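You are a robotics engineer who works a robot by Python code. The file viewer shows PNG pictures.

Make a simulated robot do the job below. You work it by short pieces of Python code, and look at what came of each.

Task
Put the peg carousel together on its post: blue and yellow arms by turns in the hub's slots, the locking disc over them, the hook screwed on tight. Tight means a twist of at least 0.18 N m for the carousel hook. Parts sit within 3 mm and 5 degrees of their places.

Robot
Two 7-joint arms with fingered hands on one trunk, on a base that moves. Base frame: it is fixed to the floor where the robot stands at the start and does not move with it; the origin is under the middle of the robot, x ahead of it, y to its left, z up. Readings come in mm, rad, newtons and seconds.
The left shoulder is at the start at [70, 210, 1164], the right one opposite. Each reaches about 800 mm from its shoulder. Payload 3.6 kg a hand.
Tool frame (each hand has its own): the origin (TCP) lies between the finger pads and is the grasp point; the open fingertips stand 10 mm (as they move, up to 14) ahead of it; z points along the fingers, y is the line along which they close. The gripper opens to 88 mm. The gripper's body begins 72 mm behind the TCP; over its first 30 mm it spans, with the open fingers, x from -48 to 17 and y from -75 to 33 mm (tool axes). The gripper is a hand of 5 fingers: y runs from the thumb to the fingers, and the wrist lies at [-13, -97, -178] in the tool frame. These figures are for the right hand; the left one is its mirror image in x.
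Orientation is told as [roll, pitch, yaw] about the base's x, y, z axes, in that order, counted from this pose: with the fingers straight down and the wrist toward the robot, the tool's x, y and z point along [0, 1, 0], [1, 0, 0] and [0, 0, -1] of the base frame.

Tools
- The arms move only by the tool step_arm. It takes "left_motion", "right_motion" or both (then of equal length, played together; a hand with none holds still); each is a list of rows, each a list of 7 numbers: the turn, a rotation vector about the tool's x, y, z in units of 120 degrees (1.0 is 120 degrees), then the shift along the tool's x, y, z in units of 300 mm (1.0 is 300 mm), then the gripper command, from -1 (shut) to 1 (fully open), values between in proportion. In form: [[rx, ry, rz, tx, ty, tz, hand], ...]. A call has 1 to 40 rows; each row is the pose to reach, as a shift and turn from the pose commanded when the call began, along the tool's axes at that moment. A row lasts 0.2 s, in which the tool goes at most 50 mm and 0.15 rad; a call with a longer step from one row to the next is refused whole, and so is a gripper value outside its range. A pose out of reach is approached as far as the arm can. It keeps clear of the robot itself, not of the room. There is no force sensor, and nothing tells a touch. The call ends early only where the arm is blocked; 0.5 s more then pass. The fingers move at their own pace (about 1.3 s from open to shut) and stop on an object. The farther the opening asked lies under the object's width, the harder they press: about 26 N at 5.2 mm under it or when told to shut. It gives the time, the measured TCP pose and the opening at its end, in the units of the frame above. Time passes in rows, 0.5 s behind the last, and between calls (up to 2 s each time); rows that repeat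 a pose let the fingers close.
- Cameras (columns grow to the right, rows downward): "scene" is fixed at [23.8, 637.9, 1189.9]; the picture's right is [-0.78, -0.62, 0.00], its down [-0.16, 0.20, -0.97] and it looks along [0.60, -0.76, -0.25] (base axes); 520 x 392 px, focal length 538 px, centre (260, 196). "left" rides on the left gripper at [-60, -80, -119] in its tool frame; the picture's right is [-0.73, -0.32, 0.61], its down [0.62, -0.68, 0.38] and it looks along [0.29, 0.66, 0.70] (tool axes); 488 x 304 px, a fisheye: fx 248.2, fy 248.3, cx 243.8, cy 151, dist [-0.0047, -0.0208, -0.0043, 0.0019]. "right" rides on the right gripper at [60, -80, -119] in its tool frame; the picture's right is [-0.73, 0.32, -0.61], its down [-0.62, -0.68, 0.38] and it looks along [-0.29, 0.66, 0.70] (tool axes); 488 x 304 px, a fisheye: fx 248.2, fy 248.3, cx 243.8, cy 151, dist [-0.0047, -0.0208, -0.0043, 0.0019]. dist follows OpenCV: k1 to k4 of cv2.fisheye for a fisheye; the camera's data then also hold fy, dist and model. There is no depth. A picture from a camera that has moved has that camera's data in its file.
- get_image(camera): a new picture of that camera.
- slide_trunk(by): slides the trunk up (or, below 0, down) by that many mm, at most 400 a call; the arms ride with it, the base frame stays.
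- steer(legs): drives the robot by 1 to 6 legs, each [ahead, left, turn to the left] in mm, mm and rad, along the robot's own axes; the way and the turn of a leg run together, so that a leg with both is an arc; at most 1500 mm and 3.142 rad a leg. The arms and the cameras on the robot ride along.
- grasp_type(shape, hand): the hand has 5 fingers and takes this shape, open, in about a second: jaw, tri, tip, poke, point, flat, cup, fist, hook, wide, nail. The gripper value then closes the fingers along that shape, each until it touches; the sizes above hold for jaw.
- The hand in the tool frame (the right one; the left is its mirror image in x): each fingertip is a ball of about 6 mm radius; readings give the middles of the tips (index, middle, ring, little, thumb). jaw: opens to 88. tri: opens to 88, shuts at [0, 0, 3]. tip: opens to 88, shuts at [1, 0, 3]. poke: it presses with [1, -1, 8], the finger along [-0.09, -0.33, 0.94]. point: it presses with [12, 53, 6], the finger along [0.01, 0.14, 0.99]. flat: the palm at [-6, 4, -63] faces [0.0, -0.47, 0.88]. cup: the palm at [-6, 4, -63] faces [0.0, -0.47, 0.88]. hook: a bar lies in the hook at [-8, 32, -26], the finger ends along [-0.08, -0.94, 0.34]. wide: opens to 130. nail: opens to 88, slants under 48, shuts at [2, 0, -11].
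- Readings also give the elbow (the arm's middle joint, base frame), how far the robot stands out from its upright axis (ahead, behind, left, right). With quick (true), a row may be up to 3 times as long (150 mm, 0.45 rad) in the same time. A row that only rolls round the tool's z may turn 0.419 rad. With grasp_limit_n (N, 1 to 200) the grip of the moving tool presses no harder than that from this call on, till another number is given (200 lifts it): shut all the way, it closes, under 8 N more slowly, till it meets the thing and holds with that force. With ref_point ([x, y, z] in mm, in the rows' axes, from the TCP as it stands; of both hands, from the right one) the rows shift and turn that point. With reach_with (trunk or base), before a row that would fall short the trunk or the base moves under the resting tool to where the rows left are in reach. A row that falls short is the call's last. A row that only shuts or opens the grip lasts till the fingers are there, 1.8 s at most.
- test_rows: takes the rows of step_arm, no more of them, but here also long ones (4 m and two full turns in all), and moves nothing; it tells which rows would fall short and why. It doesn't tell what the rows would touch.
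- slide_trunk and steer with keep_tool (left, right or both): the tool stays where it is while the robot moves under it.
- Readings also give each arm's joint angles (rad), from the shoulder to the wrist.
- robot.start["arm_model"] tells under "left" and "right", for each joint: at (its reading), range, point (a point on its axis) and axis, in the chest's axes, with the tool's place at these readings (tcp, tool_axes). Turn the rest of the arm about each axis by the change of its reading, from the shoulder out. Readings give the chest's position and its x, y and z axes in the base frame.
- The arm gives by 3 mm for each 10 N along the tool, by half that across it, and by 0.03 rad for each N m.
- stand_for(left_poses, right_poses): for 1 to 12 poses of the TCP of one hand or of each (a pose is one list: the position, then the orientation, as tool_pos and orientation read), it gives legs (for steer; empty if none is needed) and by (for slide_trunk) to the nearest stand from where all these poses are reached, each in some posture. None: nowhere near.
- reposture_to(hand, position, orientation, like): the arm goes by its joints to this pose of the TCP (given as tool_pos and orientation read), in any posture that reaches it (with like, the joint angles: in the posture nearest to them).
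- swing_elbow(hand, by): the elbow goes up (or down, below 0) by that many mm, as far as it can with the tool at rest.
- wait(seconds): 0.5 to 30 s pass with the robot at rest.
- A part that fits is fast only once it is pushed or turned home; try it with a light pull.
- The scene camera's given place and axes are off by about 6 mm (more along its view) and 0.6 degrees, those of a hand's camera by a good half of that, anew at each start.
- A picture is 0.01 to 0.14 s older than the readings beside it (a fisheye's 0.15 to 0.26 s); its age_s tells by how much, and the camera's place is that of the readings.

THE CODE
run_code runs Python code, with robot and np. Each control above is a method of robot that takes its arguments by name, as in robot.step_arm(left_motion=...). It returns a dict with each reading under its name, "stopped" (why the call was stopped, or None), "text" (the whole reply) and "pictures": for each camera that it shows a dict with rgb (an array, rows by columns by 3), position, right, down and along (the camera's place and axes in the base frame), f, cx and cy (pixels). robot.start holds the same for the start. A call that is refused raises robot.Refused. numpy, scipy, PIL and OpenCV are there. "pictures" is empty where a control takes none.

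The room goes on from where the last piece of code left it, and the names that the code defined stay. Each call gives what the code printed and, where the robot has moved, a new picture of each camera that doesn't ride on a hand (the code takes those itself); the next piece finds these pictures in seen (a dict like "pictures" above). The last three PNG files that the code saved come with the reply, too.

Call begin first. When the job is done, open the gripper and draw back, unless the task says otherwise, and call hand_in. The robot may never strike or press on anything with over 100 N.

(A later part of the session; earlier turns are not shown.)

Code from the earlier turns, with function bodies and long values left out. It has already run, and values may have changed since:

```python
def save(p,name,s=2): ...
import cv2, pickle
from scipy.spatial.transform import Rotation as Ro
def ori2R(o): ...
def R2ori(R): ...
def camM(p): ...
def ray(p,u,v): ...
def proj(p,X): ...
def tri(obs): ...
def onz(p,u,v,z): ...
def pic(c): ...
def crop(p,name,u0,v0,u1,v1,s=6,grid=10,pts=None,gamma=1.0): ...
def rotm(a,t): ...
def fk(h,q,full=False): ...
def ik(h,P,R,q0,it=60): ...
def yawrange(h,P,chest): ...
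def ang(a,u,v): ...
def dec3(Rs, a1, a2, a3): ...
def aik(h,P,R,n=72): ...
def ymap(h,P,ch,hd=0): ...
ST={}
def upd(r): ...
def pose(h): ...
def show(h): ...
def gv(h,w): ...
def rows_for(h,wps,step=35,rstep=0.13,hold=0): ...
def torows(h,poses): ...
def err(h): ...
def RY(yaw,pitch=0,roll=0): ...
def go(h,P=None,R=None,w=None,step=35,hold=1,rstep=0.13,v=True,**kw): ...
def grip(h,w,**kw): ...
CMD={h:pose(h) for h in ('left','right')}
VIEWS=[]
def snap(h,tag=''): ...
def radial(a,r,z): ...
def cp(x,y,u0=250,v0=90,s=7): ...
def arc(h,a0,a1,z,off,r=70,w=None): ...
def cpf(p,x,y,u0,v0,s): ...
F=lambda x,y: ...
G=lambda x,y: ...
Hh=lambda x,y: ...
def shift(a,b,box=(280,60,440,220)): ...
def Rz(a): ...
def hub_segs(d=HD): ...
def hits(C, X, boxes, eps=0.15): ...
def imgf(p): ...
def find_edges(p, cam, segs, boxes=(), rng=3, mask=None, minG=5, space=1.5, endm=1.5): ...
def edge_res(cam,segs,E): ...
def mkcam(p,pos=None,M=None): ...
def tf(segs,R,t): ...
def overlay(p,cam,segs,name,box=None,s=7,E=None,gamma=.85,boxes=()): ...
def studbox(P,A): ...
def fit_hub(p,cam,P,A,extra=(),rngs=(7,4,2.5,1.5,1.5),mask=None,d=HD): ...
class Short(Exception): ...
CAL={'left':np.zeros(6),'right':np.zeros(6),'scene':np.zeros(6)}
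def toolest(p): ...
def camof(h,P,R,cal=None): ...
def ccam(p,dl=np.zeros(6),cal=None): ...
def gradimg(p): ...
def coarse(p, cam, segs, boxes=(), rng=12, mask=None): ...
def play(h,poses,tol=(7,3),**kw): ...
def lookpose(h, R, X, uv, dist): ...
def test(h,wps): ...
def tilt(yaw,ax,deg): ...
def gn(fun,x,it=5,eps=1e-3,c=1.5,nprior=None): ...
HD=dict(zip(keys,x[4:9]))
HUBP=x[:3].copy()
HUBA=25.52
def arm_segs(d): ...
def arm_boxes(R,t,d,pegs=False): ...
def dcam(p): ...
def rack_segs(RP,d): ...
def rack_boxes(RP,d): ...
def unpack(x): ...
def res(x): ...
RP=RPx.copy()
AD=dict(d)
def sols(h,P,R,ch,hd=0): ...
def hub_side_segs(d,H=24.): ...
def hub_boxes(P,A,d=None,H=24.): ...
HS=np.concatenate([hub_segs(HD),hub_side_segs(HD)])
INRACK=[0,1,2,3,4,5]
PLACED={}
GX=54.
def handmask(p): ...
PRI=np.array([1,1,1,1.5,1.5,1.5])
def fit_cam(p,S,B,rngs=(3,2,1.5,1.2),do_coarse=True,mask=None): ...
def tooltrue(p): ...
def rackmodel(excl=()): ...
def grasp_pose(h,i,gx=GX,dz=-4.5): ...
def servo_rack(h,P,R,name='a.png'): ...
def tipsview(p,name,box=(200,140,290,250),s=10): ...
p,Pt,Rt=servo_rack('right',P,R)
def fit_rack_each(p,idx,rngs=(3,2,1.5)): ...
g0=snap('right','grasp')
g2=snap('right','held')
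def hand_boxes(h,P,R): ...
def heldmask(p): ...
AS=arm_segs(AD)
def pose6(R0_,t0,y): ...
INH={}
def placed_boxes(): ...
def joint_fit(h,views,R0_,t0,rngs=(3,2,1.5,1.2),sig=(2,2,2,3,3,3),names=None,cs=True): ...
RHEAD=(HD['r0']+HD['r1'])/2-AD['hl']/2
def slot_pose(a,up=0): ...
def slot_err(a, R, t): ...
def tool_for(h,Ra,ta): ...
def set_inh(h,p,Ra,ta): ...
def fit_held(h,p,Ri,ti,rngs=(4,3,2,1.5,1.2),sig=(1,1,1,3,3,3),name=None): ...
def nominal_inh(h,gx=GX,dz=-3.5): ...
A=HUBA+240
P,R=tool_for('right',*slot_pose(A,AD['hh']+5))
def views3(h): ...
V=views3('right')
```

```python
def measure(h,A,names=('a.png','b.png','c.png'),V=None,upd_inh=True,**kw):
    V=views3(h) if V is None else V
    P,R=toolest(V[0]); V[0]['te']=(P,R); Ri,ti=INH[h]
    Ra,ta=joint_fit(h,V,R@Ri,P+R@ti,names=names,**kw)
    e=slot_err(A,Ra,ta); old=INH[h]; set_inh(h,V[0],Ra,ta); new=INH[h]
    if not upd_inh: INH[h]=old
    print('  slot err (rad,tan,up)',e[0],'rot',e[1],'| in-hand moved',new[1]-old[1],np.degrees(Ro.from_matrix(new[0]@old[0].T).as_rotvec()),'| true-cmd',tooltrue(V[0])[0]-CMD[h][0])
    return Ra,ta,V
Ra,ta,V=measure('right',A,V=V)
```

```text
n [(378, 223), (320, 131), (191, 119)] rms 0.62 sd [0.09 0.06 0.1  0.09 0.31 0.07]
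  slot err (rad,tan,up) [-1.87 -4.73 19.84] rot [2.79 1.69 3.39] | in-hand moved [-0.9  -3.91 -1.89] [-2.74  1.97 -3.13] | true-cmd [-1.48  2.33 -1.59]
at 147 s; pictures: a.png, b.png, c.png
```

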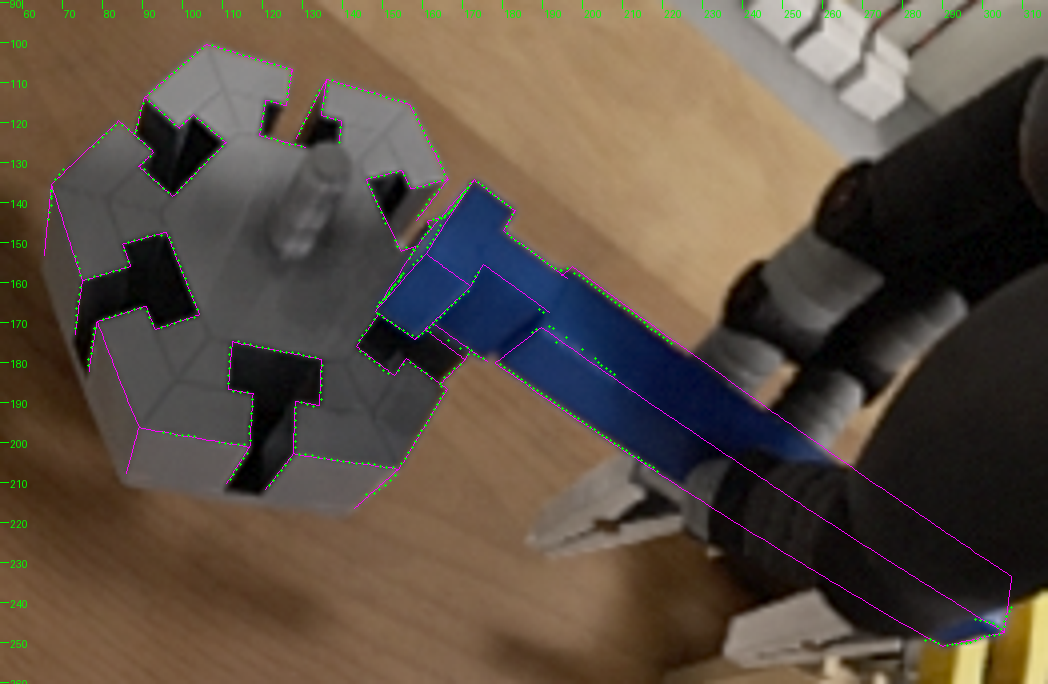

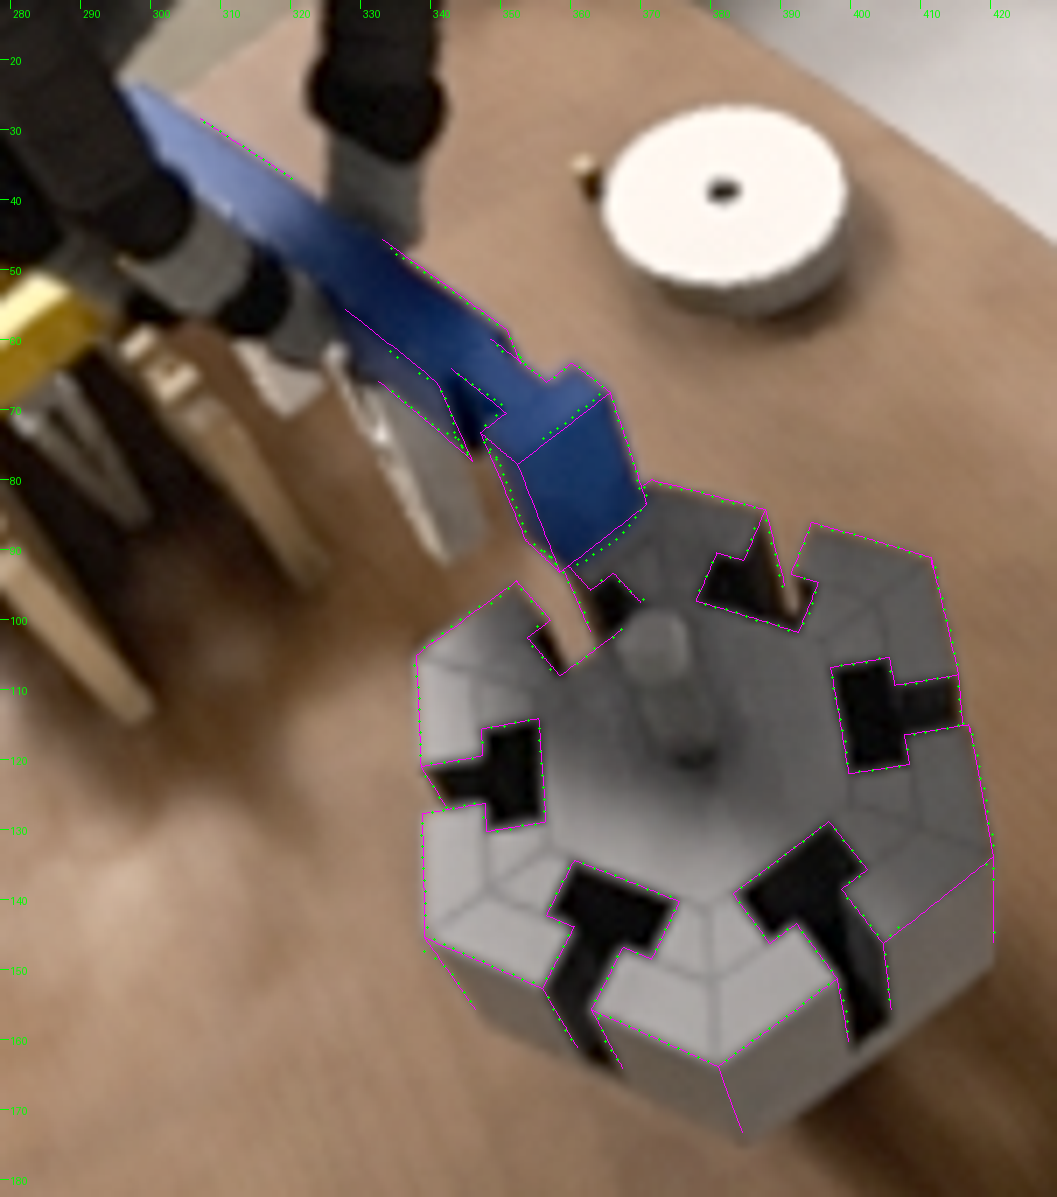

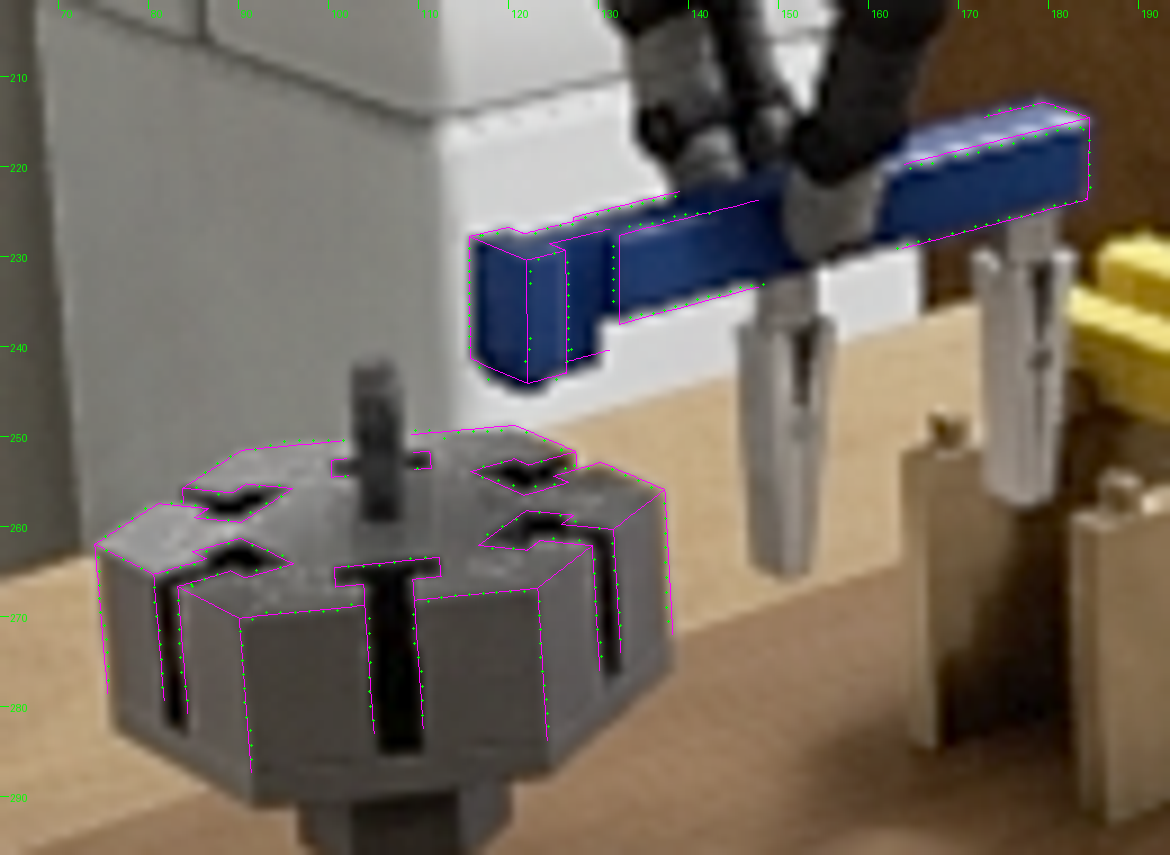

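```python
def correct(h,A,Ra,ta,V,up,step=6,hold=3,gain_rot=1.0):
    Pt,Rt=tooltrue(V[0]); Ri,ti=Rt.T@Ra,Rt.T@(ta-Pt)
    Rs,ts=slot_pose(A,AD['hh']+up)
    if gain_rot<1:
        rv=Ro.from_matrix(Rs.T@Ra).as_rotvec()*(1-gain_rot); Rn=Rs@Ro.from_rotvec(rv).as_matrix(); hb=np.array([AD['hl']/2,0,-AD['hh']])
        ts=ts+Rs@hb-Rn@hb; Rs=Rn
    Rn=Rs@Ri.T; Pn=ts-Rn@ti
    Pc,Rc=V[0]['cmd']
    return go(h,Pc+Pn-Pt,Rn@Rt.T@Rc,step=step,hold=hold)
correct('right',A,Ra,ta,V,8);Ra,ta,V=measure('right',A,names=None)
upd(robot.wait(seconds=2));Ra,ta,V=measure('right',A)
print(ST['right_fingertips'])
```

```text
right at [617.8 153.1 945.1] [-0.06 -3.95 -7.79] err [ 0.15  0.71 -1.37] [ 0.06 -0.15  0.2 ] w 5.2
  n [(437, 230), (310, 116), (192, 130)] rms 0.59 sd [0.08 0.06 0.1  0.1  0.3  0.08]
  slot err (rad,tan,up) [0.51 0.81 8.47] rot [0.65 0.17 0.02] | in-hand moved [-0.06  0.01  0.03] [-0.42  0.17  0.  ] | true-cmd [-0.93  1.77 -1.09]
  n [(428, 246), (310, 114), (190, 121)] rms 0.6 sd [0.08 0.05 0.1  0.1  0.3  0.08]
  slot err (rad,tan,up) [0.41 2.29 7.51] rot [ 0.55 -0.12 -2.24] | in-hand moved [0.7  1.97 0.31] [ 0.11 -0.46  2.25] | true-cmd [-1.31  1.42 -1.92]
[[6.8, 8.2, 3.3], [-9.3, 8.4, 3.2], [-20.4, -4.1, -54.7], [-31.9, -3.6, -58.1], [0.3, -9.9, 1.8]]
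at 150 s; pictures: scene, a.png, b.png, c.png
```

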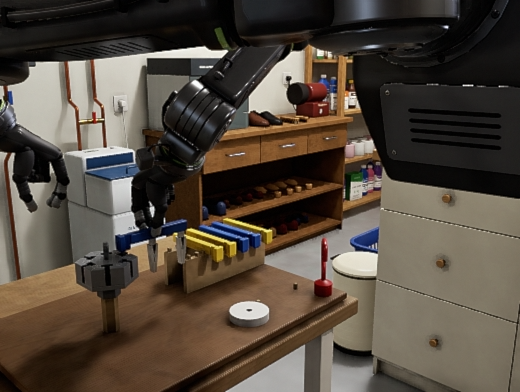

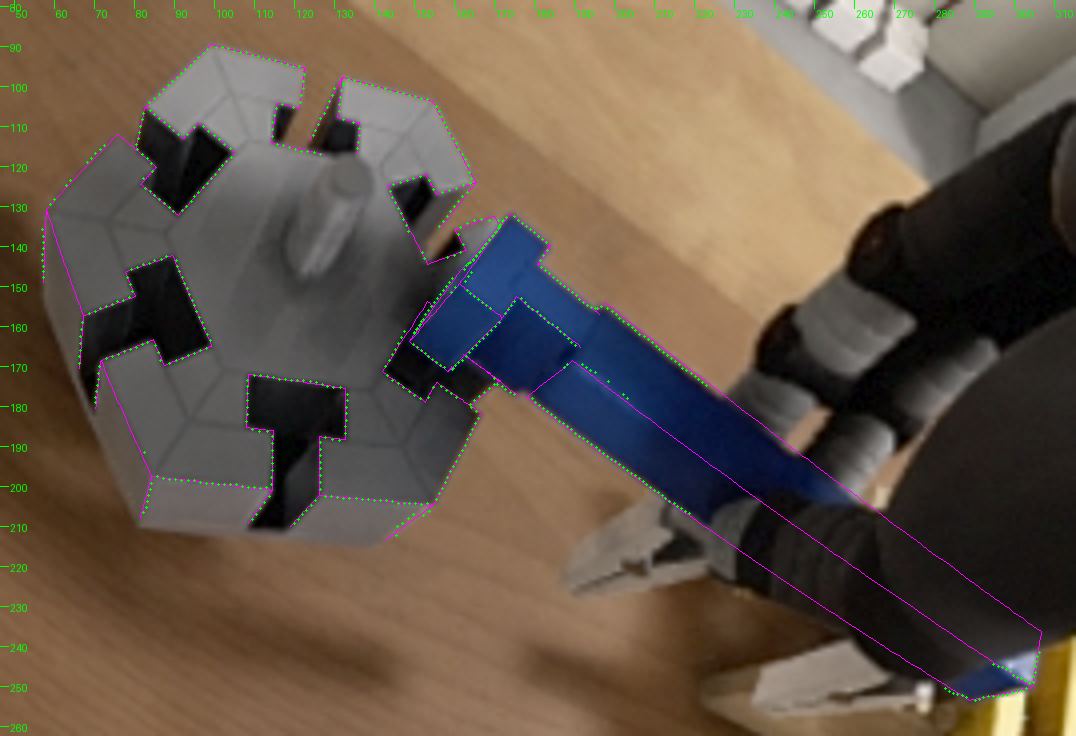

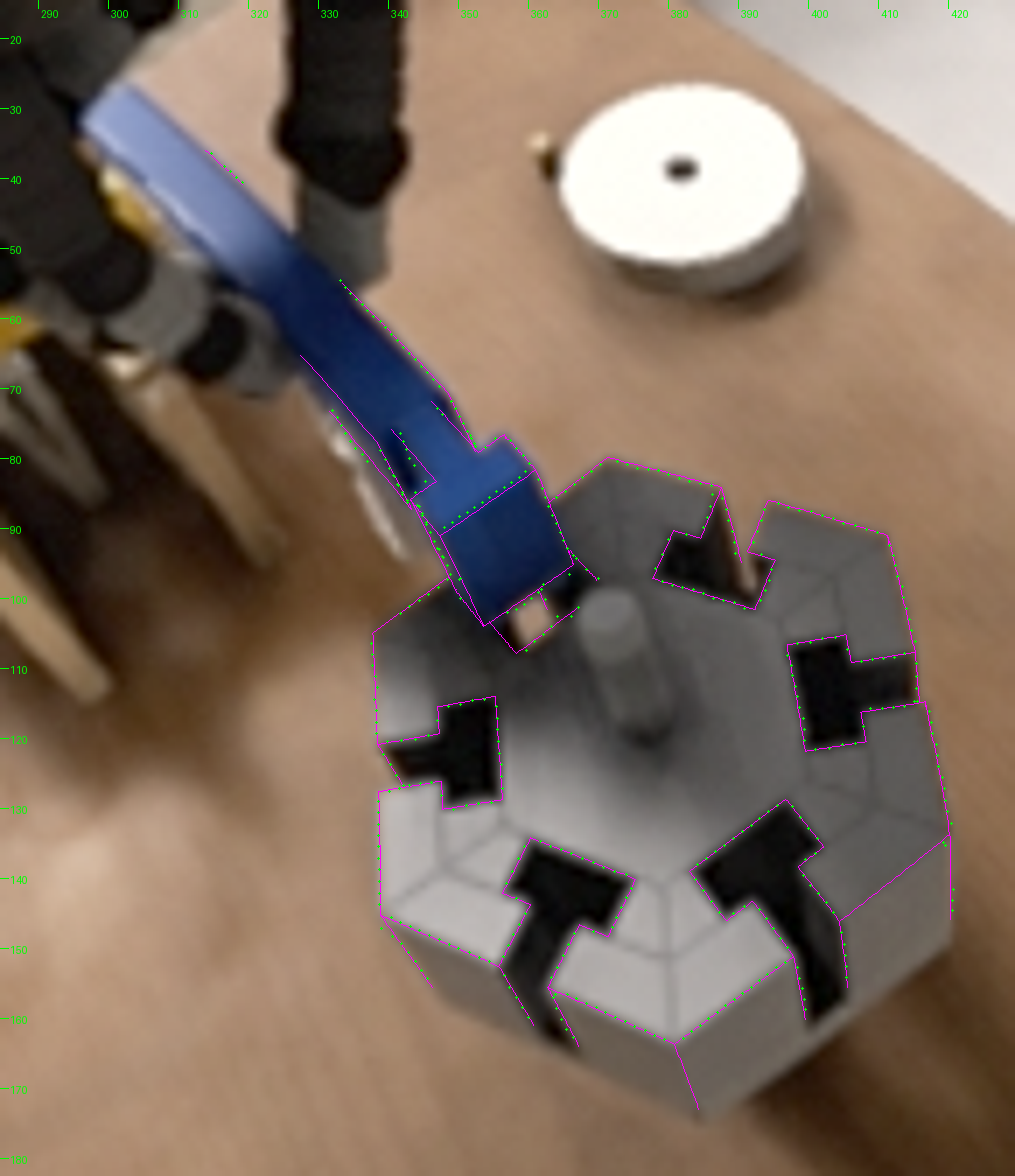

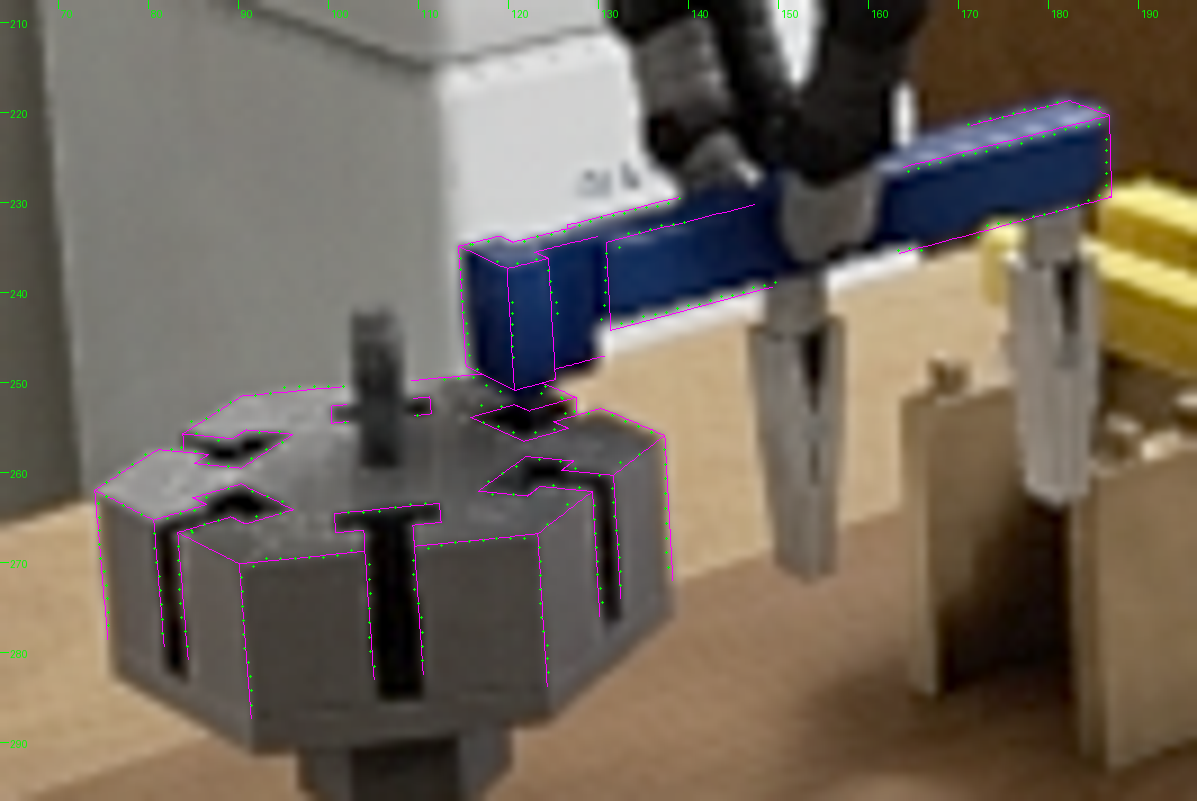

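```python
import io,contextlib
def watch(h,n,dt=0.5):
    for i in range(n):
        upd(robot.wait(seconds=dt));p=snap(h,'w')
        with contextlib.redirect_stdout(io.StringIO()): R,t=fit_held(h,p,*INH[h],rngs=(4,2.5,1.5),sig=(.5,1,.3,1,.5,3))
        print(ST['clock'],t-INH[h][1],np.degrees(Ro.from_matrix(R@INH[h][0].T).as_rotvec()),ST[h+'_gripper_width'],np.array(ST[h+'_fingertips'])[[0,1,4]].ravel())
watch('right',8)
grip('right',0,grasp_limit_n=200)
watch('right',8)
```

```text
150.6 [0.03 0.11 0.22] [-0.03 -0.2   0.1 ] 4.5 [ 6.8  8.2  3.3 -9.3  8.4  3.2  0.3 -9.9  1.8]
151.1 [0.05 0.15 0.26] [ 0.06 -0.23  0.12] 4.5 [ 6.8  8.2  3.3 -9.3  8.4  3.2  0.3 -9.9  1.8]
151.6 [0.04 0.04 0.2 ] [-0.14 -0.2   0.03] 4.2 [  6.8   8.2   3.3  -6.7   8.5   3.3  -0.8 -10.1   1.6]
152.2 [ 0.11 -1.44 -0.  ] [-0.3   0.24 -1.63] 4.3 [  6.8   8.2   3.3  -7.1   9.2   3.4  -0.8 -10.1   1.6]
152.7 [ 0.12 -1.49  0.01] [-0.61  0.24 -1.63] 4.3 [  6.8   8.2   3.3  -7.1   9.2   3.4  -0.8 -10.1   1.6]
153.2 [ 0.08 -1.4   0.08] [-0.5   0.22 -1.6 ] 4.3 [  6.8   8.2   3.3  -7.1   9.2   3.4  -0.8 -10.1   1.6]
153.7 [ 0.14 -1.41  0.04] [-0.38  0.2  -1.61] 4.3 [  6.8   8.2   3.3  -7.1   9.2   3.4  -0.8 -10.1   1.6]
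154.2 [ 0.1  -1.38  0.11] [-0.44  0.19 -1.59] 4.3 [  6.8   8.2   3.3  -7.1   9.2   3.4  -0.8 -10.1   1.6]
right at [616.3 154.4 945. ] [-0.06 -3.95 -7.79] err [-1.35  2.01 -1.47] [ 0.06 -0.15  0.2 ] w 4.3
155.1 [ 0.1  -1.44  0.03] [-0.47  0.21 -1.62] 4.3 [  6.8   8.2   3.3  -7.1   9.2   3.4  -0.8 -10.1   1.6]
155.6 [ 0.13 -1.43  0.07] [-0.5  0.2 -1.6] 4.3 [  6.8   8.2   3.3  -7.1   9.2   3.4  -0.8 -10.1   1.6]
156.1 [ 0.11 -1.44  0.02] [-0.39  0.24 -1.63] 4.3 [  6.8   8.2   3.3  -7.1   9.2   3.4  -0.8 -10.1   1.6]
156.7 [ 0.1  -1.4   0.11] [-0.58  0.18 -1.6 ] 4.3 [  6.8   8.2   3.3  -7.1   9.2   3.4  -0.8 -10.1   1.6]
157.2 [ 0.12 -1.47  0.  ] [-0.58  0.24 -1.62] 4.3 [  6.8   8.2   3.3  -7.1   9.2   3.4  -0.8 -10.1   1.6]
157.7 [ 0.11 -1.5  -0.04] [-0.54  0.28 -1.65] 4.3 [  6.8   8.2   3.3  -7.1   9.2   3.4  -0.8 -10.1   1.6]
158.2 [ 0.11 -1.44  0.07] [-0.62  0.18 -1.6 ] 4.3 [  6.8   8.2   3.3  -7.1   9.2   3.4  -0.8 -10.1   1.6]
158.7 [ 0.09 -0.61  0.08] [ 0.06  0.29 -0.96] 5.1 [  6.8   8.2   3.3  -7.1   9.2   3.4   1.  -10.1   1.9]
at 159 s; pictures: scene
```

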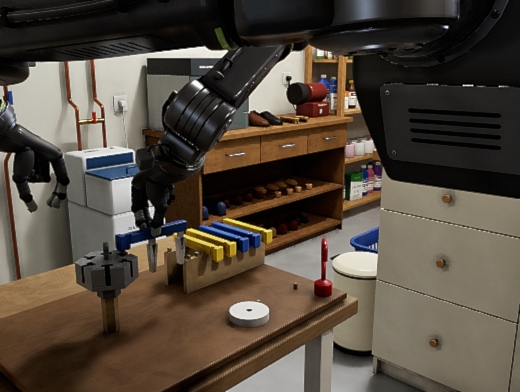

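```python
grip('right',0,grasp_limit_n=12)
watch('right',12,0.8)
```

```text
right at [616.3 154.4 945. ] [-0.06 -3.95 -7.79] err [-1.35  2.01 -1.47] [ 0.06 -0.15  0.2 ] w 6.1
160.4 [0.79 1.34 0.17] [-1.66  0.12  1.9 ] 6.2 [  6.8   7.9   3.4  -7.1   7.7   2.9  -0.1 -10.3   2.8]
161.2 [0.76 0.78 0.18] [-1.53 -0.03  1.25] 6.1 [  6.8   7.9   3.4  -6.5   9.    3.3  -0.1 -10.3   2.8]
162.0 [0.71 0.27 0.17] [-1.49  0.1   0.64] 6.1 [  8.2   8.1   2.8  -6.5   9.    3.3  -0.9 -10.8   1.6]
162.8 [ 0.36 -4.12  0.24] [-2.4   0.42 -3.43] 6.1 [  8.2   8.1   2.8  -6.9   8.9   4.1  -0.9 -10.8   1.6]
163.6 [ 0.34 -2.03 -0.03] [-1.05  1.63 -2.71] 6.8 [  8.2   8.1   2.8  -6.9   8.9   4.1   0.6 -11.    2.2]
164.4 [ 0.31 -1.96  0.08] [-1.18  1.6  -2.66] 6.8 [  8.2   8.1   2.8  -6.9   8.9   4.1   0.6 -11.    2.2]
165.2 [ 0.3  -1.99  0.03] [-1.17  1.63 -2.68] 6.8 [  8.2   8.1   2.8  -6.9   8.9   4.1   0.6 -11.    2.2]
166.0 [ 0.31 -2.    0.03] [-1.23  1.63 -2.67] 6.8 [  8.2   8.1   2.8  -6.9   8.9   4.1   0.6 -11.    2.2]
166.8 [ 1.16  0.82 -0.29] [-0.21  0.44  0.48] 6.8 [  7.2   9.    3.5  -6.9   8.2   3.4   1.2 -10.7   2.3]
167.6 [ 1.21  0.96 -0.17] [-0.42  0.3   0.65] 6.8 [  7.2   9.    3.5  -6.9   8.2   3.4   1.2 -10.7   2.3]
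168.4 [ 1.21  0.93 -0.27] [-0.19  0.39  0.6 ] 6.8 [  7.2   9.    3.5  -6.9   8.2   3.4   1.2 -10.7   2.3]
169.2 [ 1.19  0.99 -0.21] [-0.12  0.4   0.63] 6.8 [  7.2   9.    3.5  -6.9   8.2   3.4   1.2 -10.7   2.3]
at 169 s; pictures: scene
```

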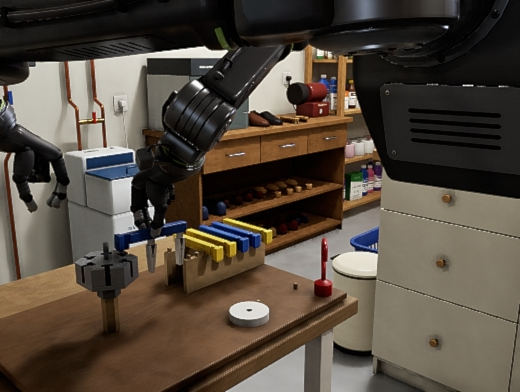

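```python
grip('right',0,grasp_limit_n=200)
def meas(h,A,names=None):
    V=views3(h)
    with contextlib.redirect_stdout(io.StringIO()): INH[h]=fit_held(h,V[0],*INH[h],rngs=(5,3,2),sig=(1,2,.5,1.5,1.5,4))
    return measure(h,A,names=names,V=V)
Ra,ta,V=meas('right',A)
correct('right',A,Ra,ta,V,4,hold=1);Ra,ta,V=meas('right',A)
e=slot_err(A,Ra,ta)[0]
if np.abs(e[:2]).max()>1.5:
    correct('right',A,Ra,ta,V,4,hold=1);Ra,ta,V=meas('right',A)
correct('right',A,Ra,ta,V,-2,step=3,hold=1,gain_rot=0);Ra,ta,V=meas('right',A,names=('a.png','b.png','c.png'))
```

```text
right at [616.3 154.4 945. ] [-0.06 -3.95 -7.79] err [-1.35  2.01 -1.47] [ 0.06 -0.15  0.2 ] w 5.5
  n [(437, 238), (313, 131), (191, 119)] rms 0.63 sd [0.08 0.05 0.1  0.1  0.31 0.08]
  slot err (rad,tan,up) [-0.32  4.04  7.81] rot [-0.71  0.23 -3.46] | in-hand moved [-0.07 -0.17 -0.41] [ 0.45  0.32 -0.12] | true-cmd [-1.36  1.4  -1.93]
right at [614.5 151.7 942.4] [-0.63 -4.3  -4.53] err [-2.03 -0.4  -0.43] [-0.26  0.25 -0.04] w 5.4
  n [(428, 252), (308, 112), (187, 130)] rms 0.76 sd [0.08 0.05 0.1  0.1  0.32 0.08]
  slot err (rad,tan,up) [1.12 3.36 4.78] rot [-0.16 -0.34 -3.88] | in-hand moved [-0.05 -0.18 -0.17] [ 0.21  0.18 -0.14] | true-cmd [-1.19  0.9  -0.98]
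right at [616.  151.9 941.8] [-0.29 -4.7  -0.57] err [-0.68 -1.07  0.05] [-0.28 -0.    0.07] w 5.4
  n [(410, 254), (306, 117), (186, 108)] rms 0.63 sd [0.08 0.05 0.1  0.09 0.32 0.08]
  slot err (rad,tan,up) [ 1.07 -0.04  3.36] rot [ 0.58 -0.24  0.53] | in-hand moved [-0.04 -0.31 -0.47] [ 0.37  0.27 -0.22] | true-cmd [-1.11 -0.03 -1.3 ]
right at [615.7 154.  934.9] [-0.17 -4.81 -0.57] err [-1.1  -0.04 -1.49] [-0.16 -0.12  0.07] w 5.2
  n [(422, 237), (306, 99), (183, 124)] rms 0.83 sd [0.09 0.05 0.1  0.09 0.34 0.08]
  slot err (rad,tan,up) [-0.42 -0.8   0.66] rot [0.21 2.89 2.39] | in-hand moved [-0.75 -1.87 -2.8 ] [-0.22  1.83 -1.2 ] | true-cmd [-0.23  0.1  -1.8 ]
at 173 s; pictures: scene, a.png, b.png, c.png
```

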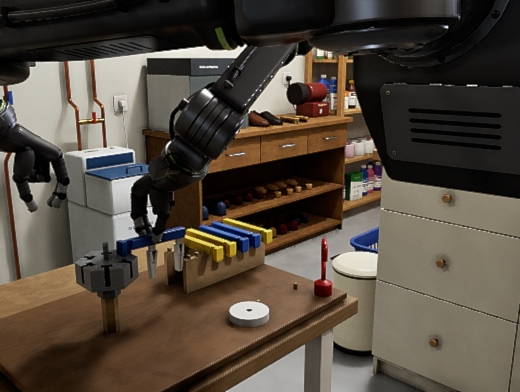

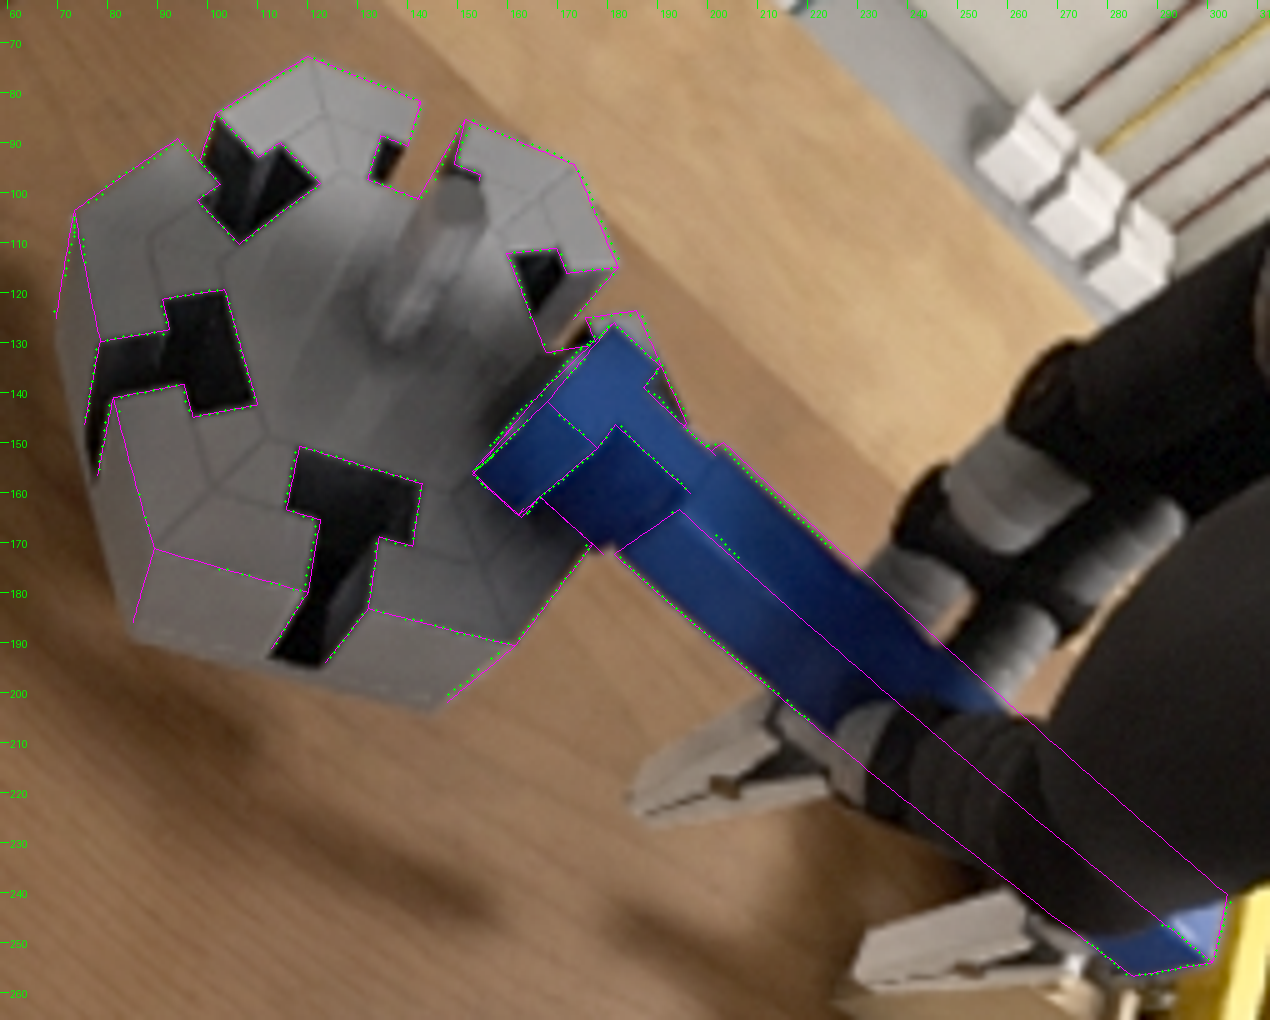

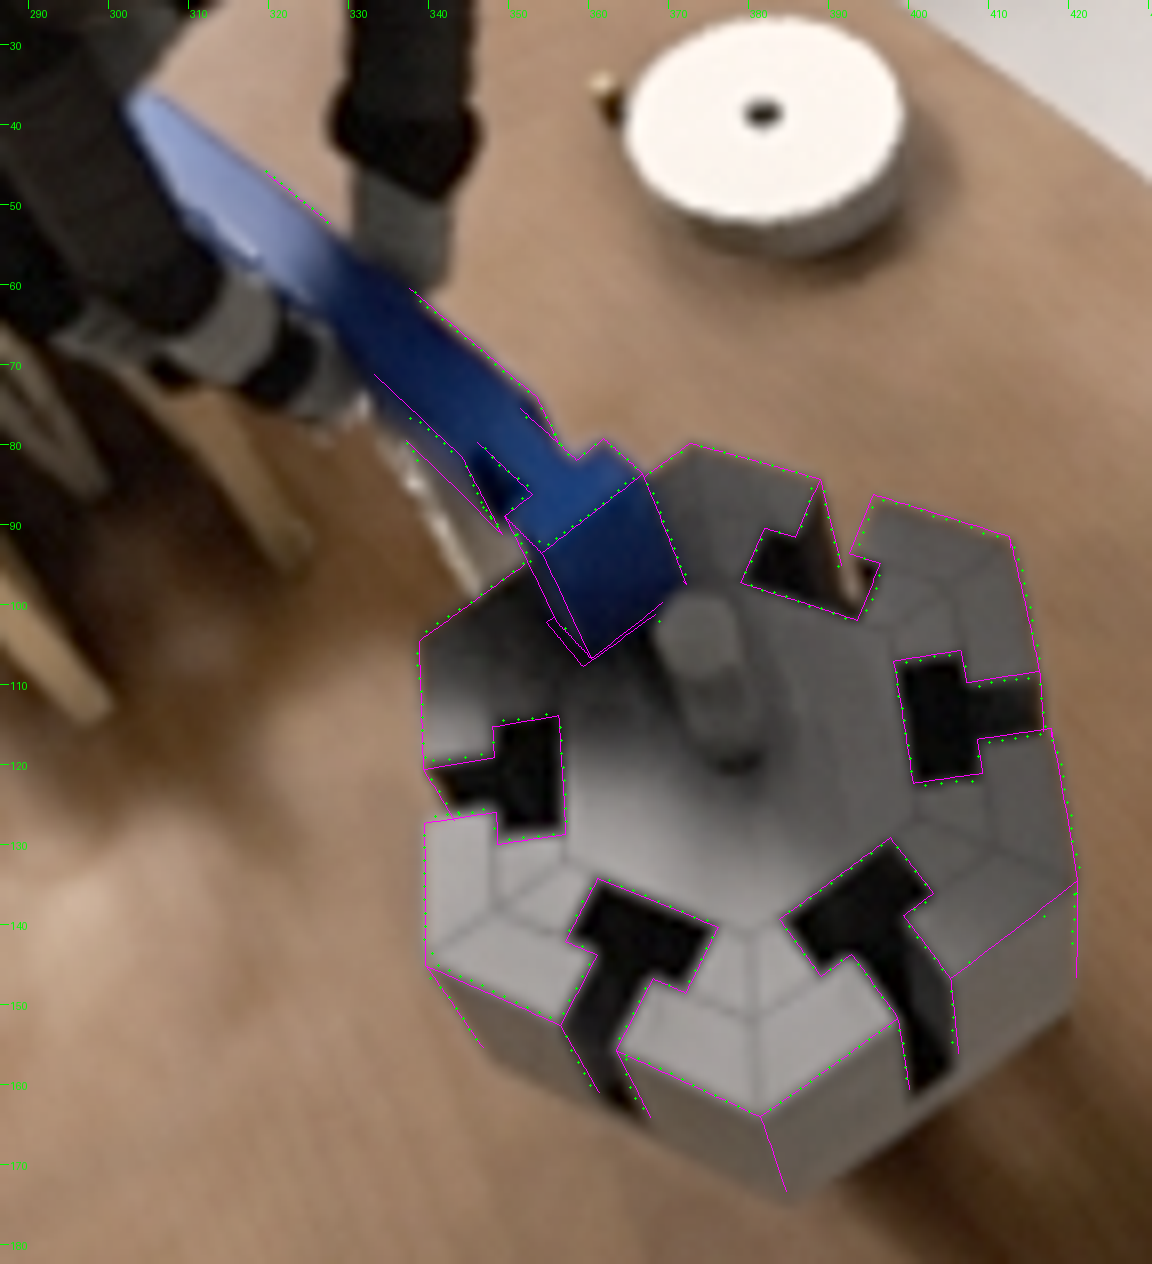

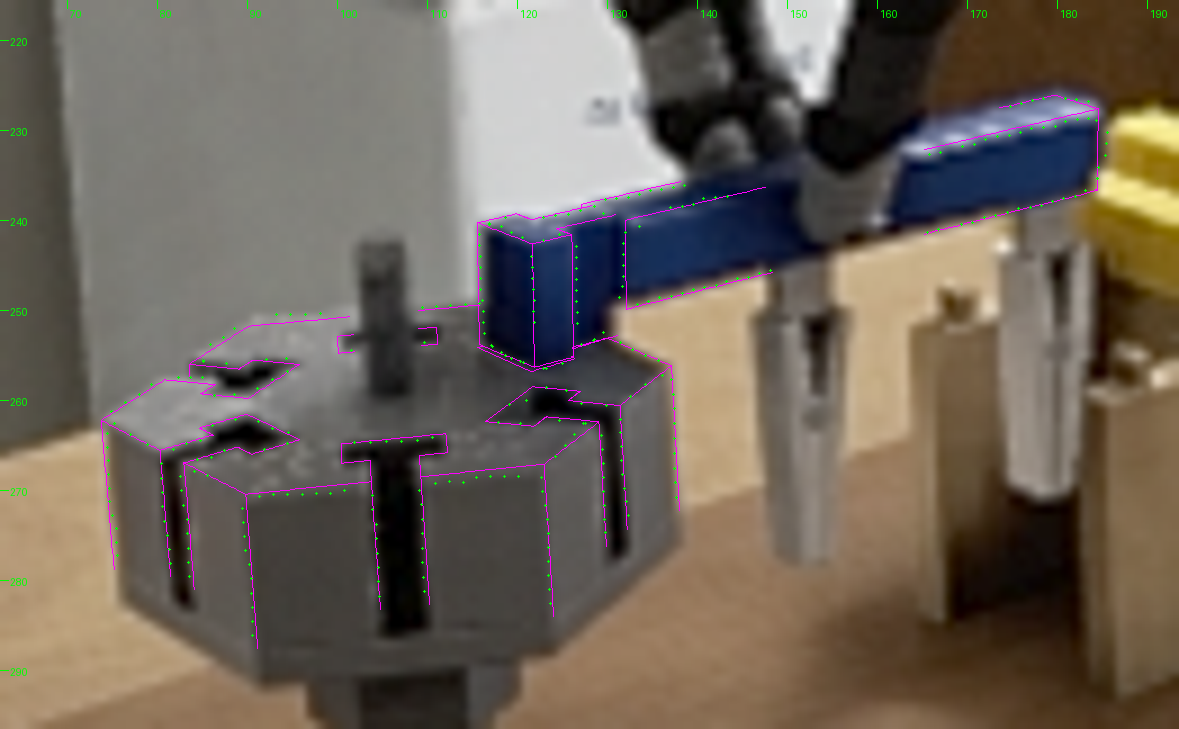

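```python
correct('right',A,Ra,ta,V,-0.3,step=2,hold=2);Ra,ta,V=meas('right',A,names=('a.png','b.png','c.png'))
```

```text
right at [613.5 155.2 937.6] [-2.92 -4.41 -2.41] err [-2.04  0.76 -0.42] [-0.04 -0.06  0.41] w 5.2
  n [(438, 230), (307, 110), (179, 132)] rms 0.86 sd [0.08 0.06 0.1  0.09 0.32 0.08]
  slot err (rad,tan,up) [-0.49 -0.61  0.65] rot [-0.39  1.14  0.35] | in-hand moved [-0.1  -0.29 -0.46] [ 0.36  0.27 -0.24] | true-cmd [-0.63  0.53 -1.59]
at 173 s; pictures: scene, a.png, b.png, c.png
```

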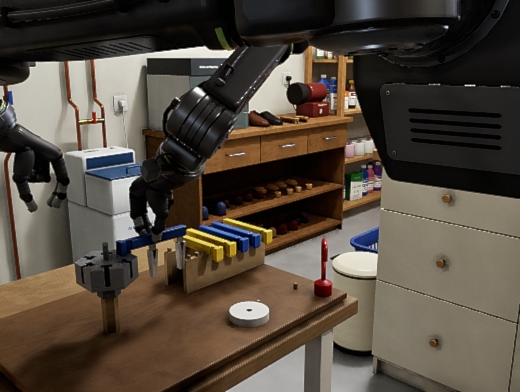

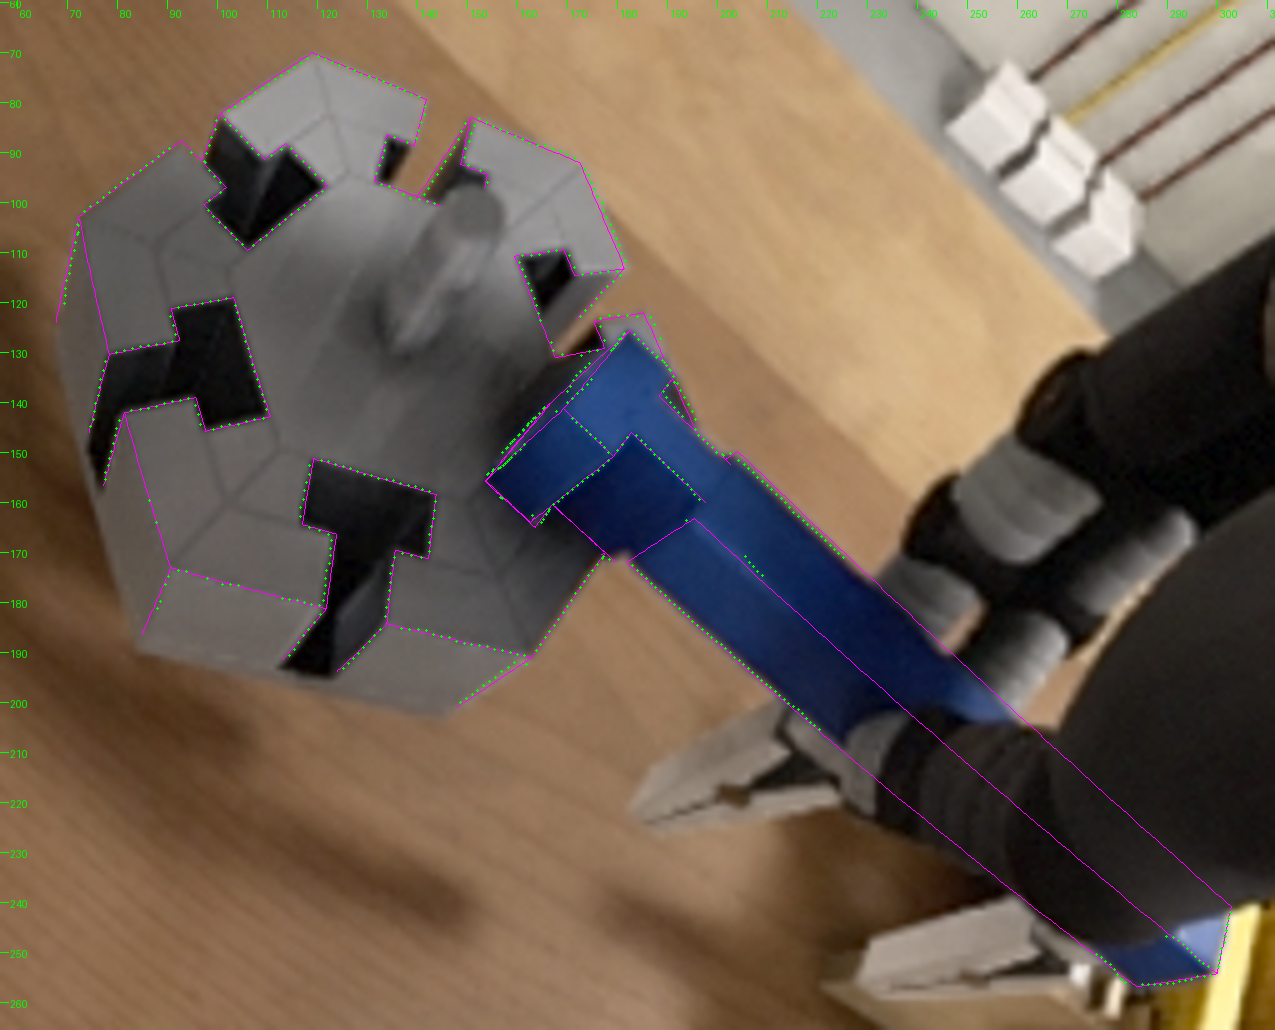

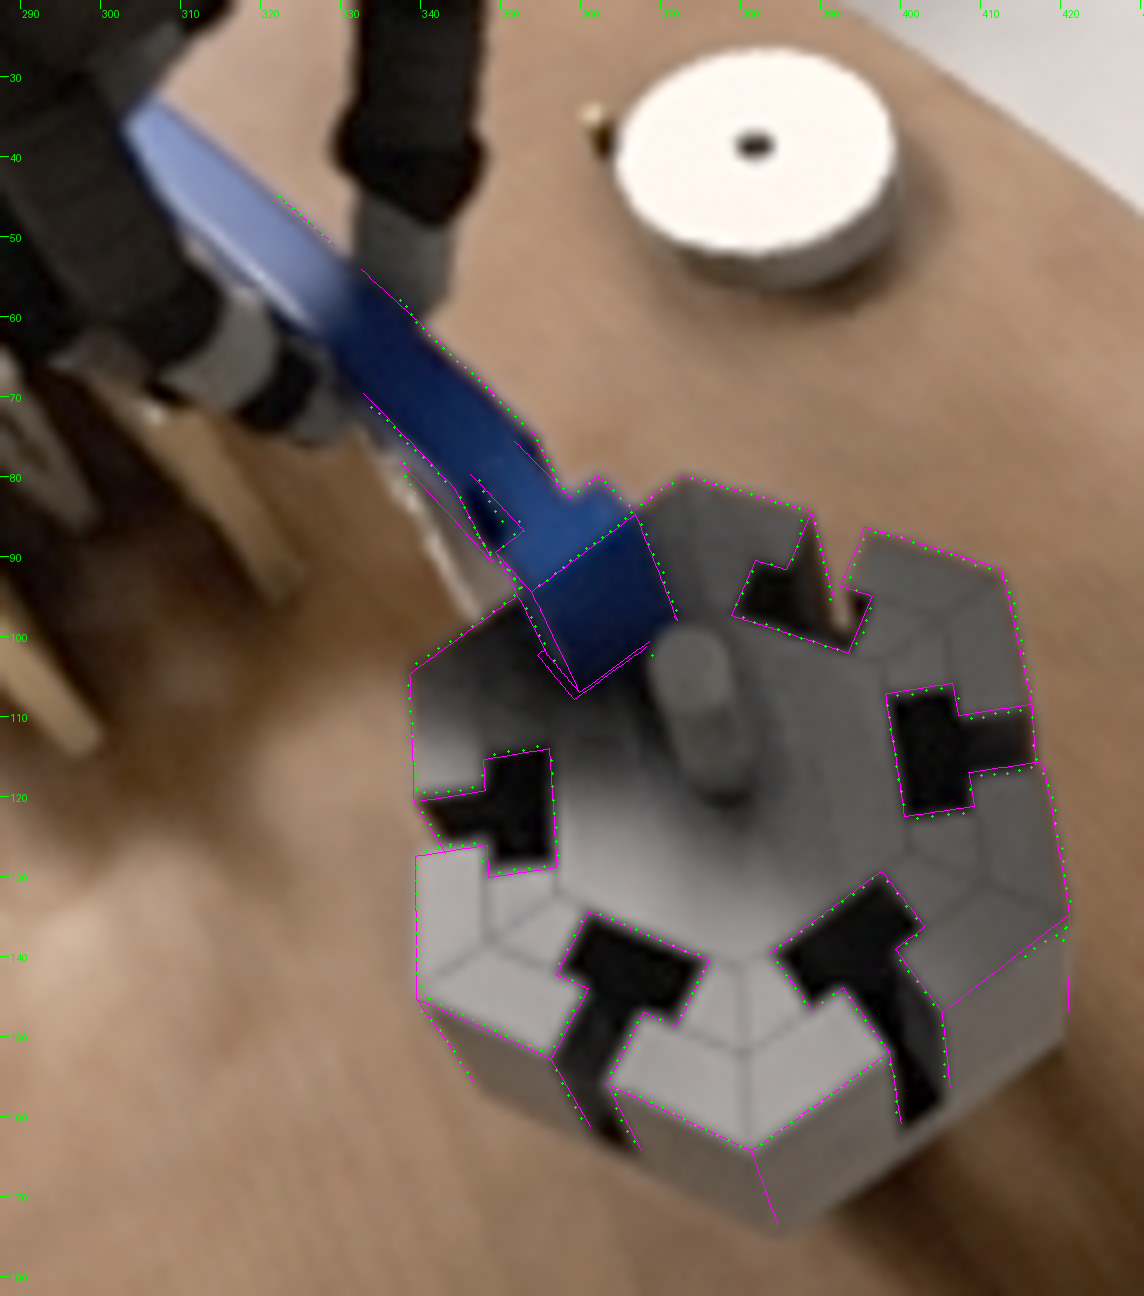

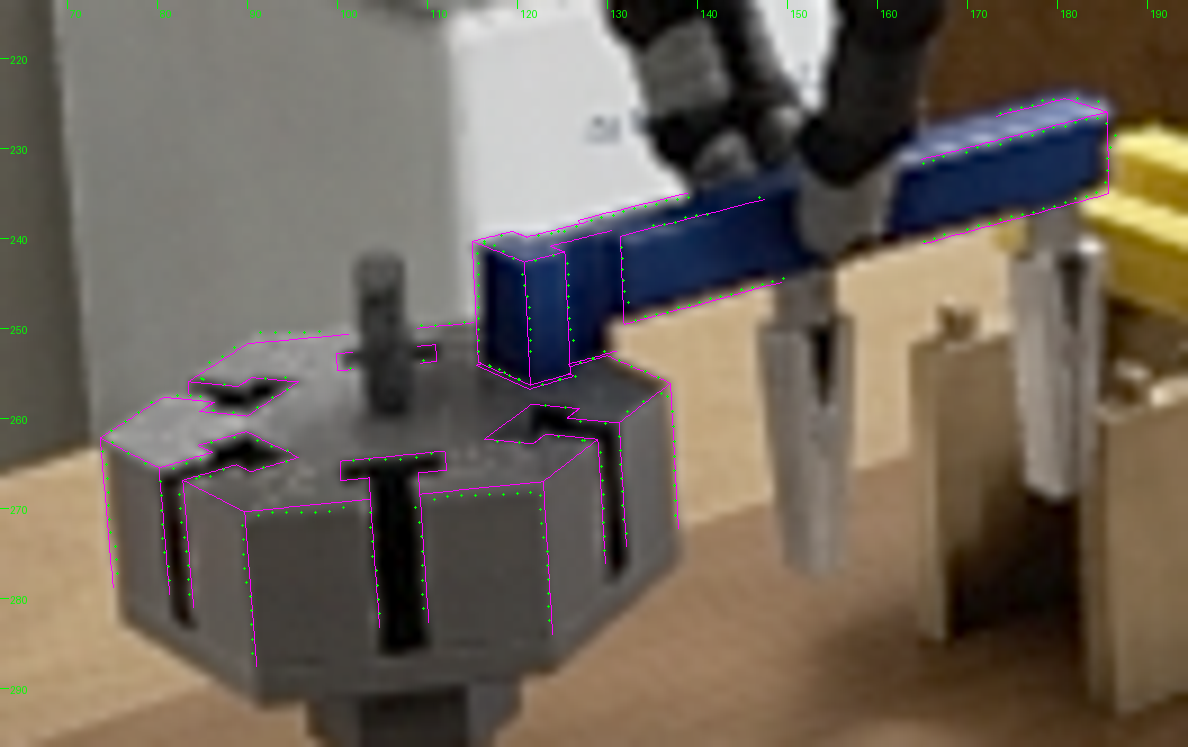

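```python
HUBX=np.zeros(6)
def joint_fit(h,views,R0_,t0,rngs=(3,2,1.5,1.2),sig=(2,2,2,3,3,3),names=None,cs=True):
    global HUBX
    Rh0=Rz(HUBA); Sh=tf(HS,Rh0,HUBP); Bh=hub_boxes(HUBP,HUBA)+placed_boxes(); n=len(views)
    hb=hand_boxes(h,*views[0]['te'])
    masks=[heldmask(p) if p['cam']==h else handmask(p) for p in views]
    x=np.zeros(12+6*n)
    def cm(i,y):
        p=views[i]; return ccam(p,y[12+6*i:18+6*i]) if p['cam']!='scene' else ccam(p,cal=CAL['scene']+y[12+6*i:18+6*i])
    for i,p in enumerate(views):
        if p['cam']!='scene':
            B=Bh+arm_boxes(R0_,t0,AD)+([] if p['cam']==h else hb)
            dl,rm,k=fit_cam(p,Sh,B,rngs=(2.5,1.5),mask=masks[i],do_coarse=cs); x[12+6*i:15+6*i]=dl[:3]
    x[:3]=x[12:15]
    pri=np.concatenate([PRI*(0.03 if p['cam']=='scene' else 1) for p in views])
    for rg in rngs:
        R,t=pose6(R0_,t0,x[:6]); Sh=tf(HS,*pose6(Rh0,HUBP,x[6:12])); Es=[]
        for i,p in enumerate(views):
            B=Bh+arm_boxes(R,t,AD)+([] if p['cam']==h else hb); cam=cm(i,x)
            Es.append((find_edges(p,cam,Sh,B,min(rg,2),masks[i],minG=6),find_edges(p,cam,tf(AS,R,t),B,rg if p['cam']!='scene' else min(rg,2),masks[i],minG=6,space=1.2,endm=1.3),B))
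        def fun(y):
            Sa=tf(AS,*pose6(R0_,t0,y[:6]));Sh=tf(HS,*pose6(Rh0,HUBP,y[6:12]));o=[]
            for i,p in enumerate(views):
                cam=cm(i,y);o+=[edge_res(cam,Sh,Es[i][0])/.4,edge_res(cam,Sa,Es[i][1])/.5]
            return np.concatenate(o+[(y[:6]-np.r_[y[12:15],0,0,0])/sig,y[6:12]/[.7,.7,.15,1,1,1],y[12:]/pri])
        x,r,sd=gn(fun,x,it=2,nprior=len(x))
    R,t=pose6(R0_,t0,x[:6]); views[0]['dl']=x[12:18]; HUBX=x[6:12].copy()
    if names:
        for i,(p,nm) in enumerate(zip(views,names)):
            if not nm: continue
            E=[np.concatenate([a,b]) for a,b in zip(Es[i][0],Es[i][1])]
            overlay(p,cm(i,x),np.concatenate([Sh,tf(AS,R,t)]),nm,E=E,boxes=Es[i][2],s=8,gamma=.7)
    print('  n',[(len(e[0][0]),len(e[1][0])) for e in Es],'rms',round(r.std(),2),'hub moved',HUBX)
    return R,t
def slot_pose(a,up=0,cur=True):
    Rh,th=pose6(np.eye(3),HUBP,HUBX if cur else np.zeros(6)); R=Rh@Rz(a); return R,th+R@[RHEAD,0,up]
Ra,ta,V=measure('right',A,V=V,names=None)
go('right',CMD['right'][0]+Rz(A)@[1.3,1.3,0],step=1,hold=2)
Ra,ta,V=meas('right',A,names=('a.png',None,'c.png'))
```

```text
n [(326, 230), (242, 107), (152, 132)] rms 0.62 hub moved [-0.03  0.55 -0.01 -1.12 -0.88 -0.88]
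  slot err (rad,tan,up) [-0.44 -0.4   0.23] rot [-1.11  1.93  0.67] | in-hand moved [-0.    0.11  0.12] [ 0.07 -0.03  0.03] | true-cmd [-1.44  1.2  -1.28]
right at [615.2 154.2 938.3] [-3.04 -4.35 -2.41] err [-1.54  1.16  0.28] [-0.15 -0.    0.4 ] w 5.2
  n [(357, 200), (258, 110), (175, 124)] rms 0.66 hub moved [-0.24  0.32 -0.07 -0.05 -0.4  -0.74]
  slot err (rad,tan,up) [-0.22 -0.09 -0.2 ] rot [ 0.01 -0.2   1.26] | in-hand moved [-0.33  0.38  0.41] [0.54 0.11 0.  ] | true-cmd [-1.88  2.26 -1.13]
at 174 s; pictures: scene, a.png, c.png
```

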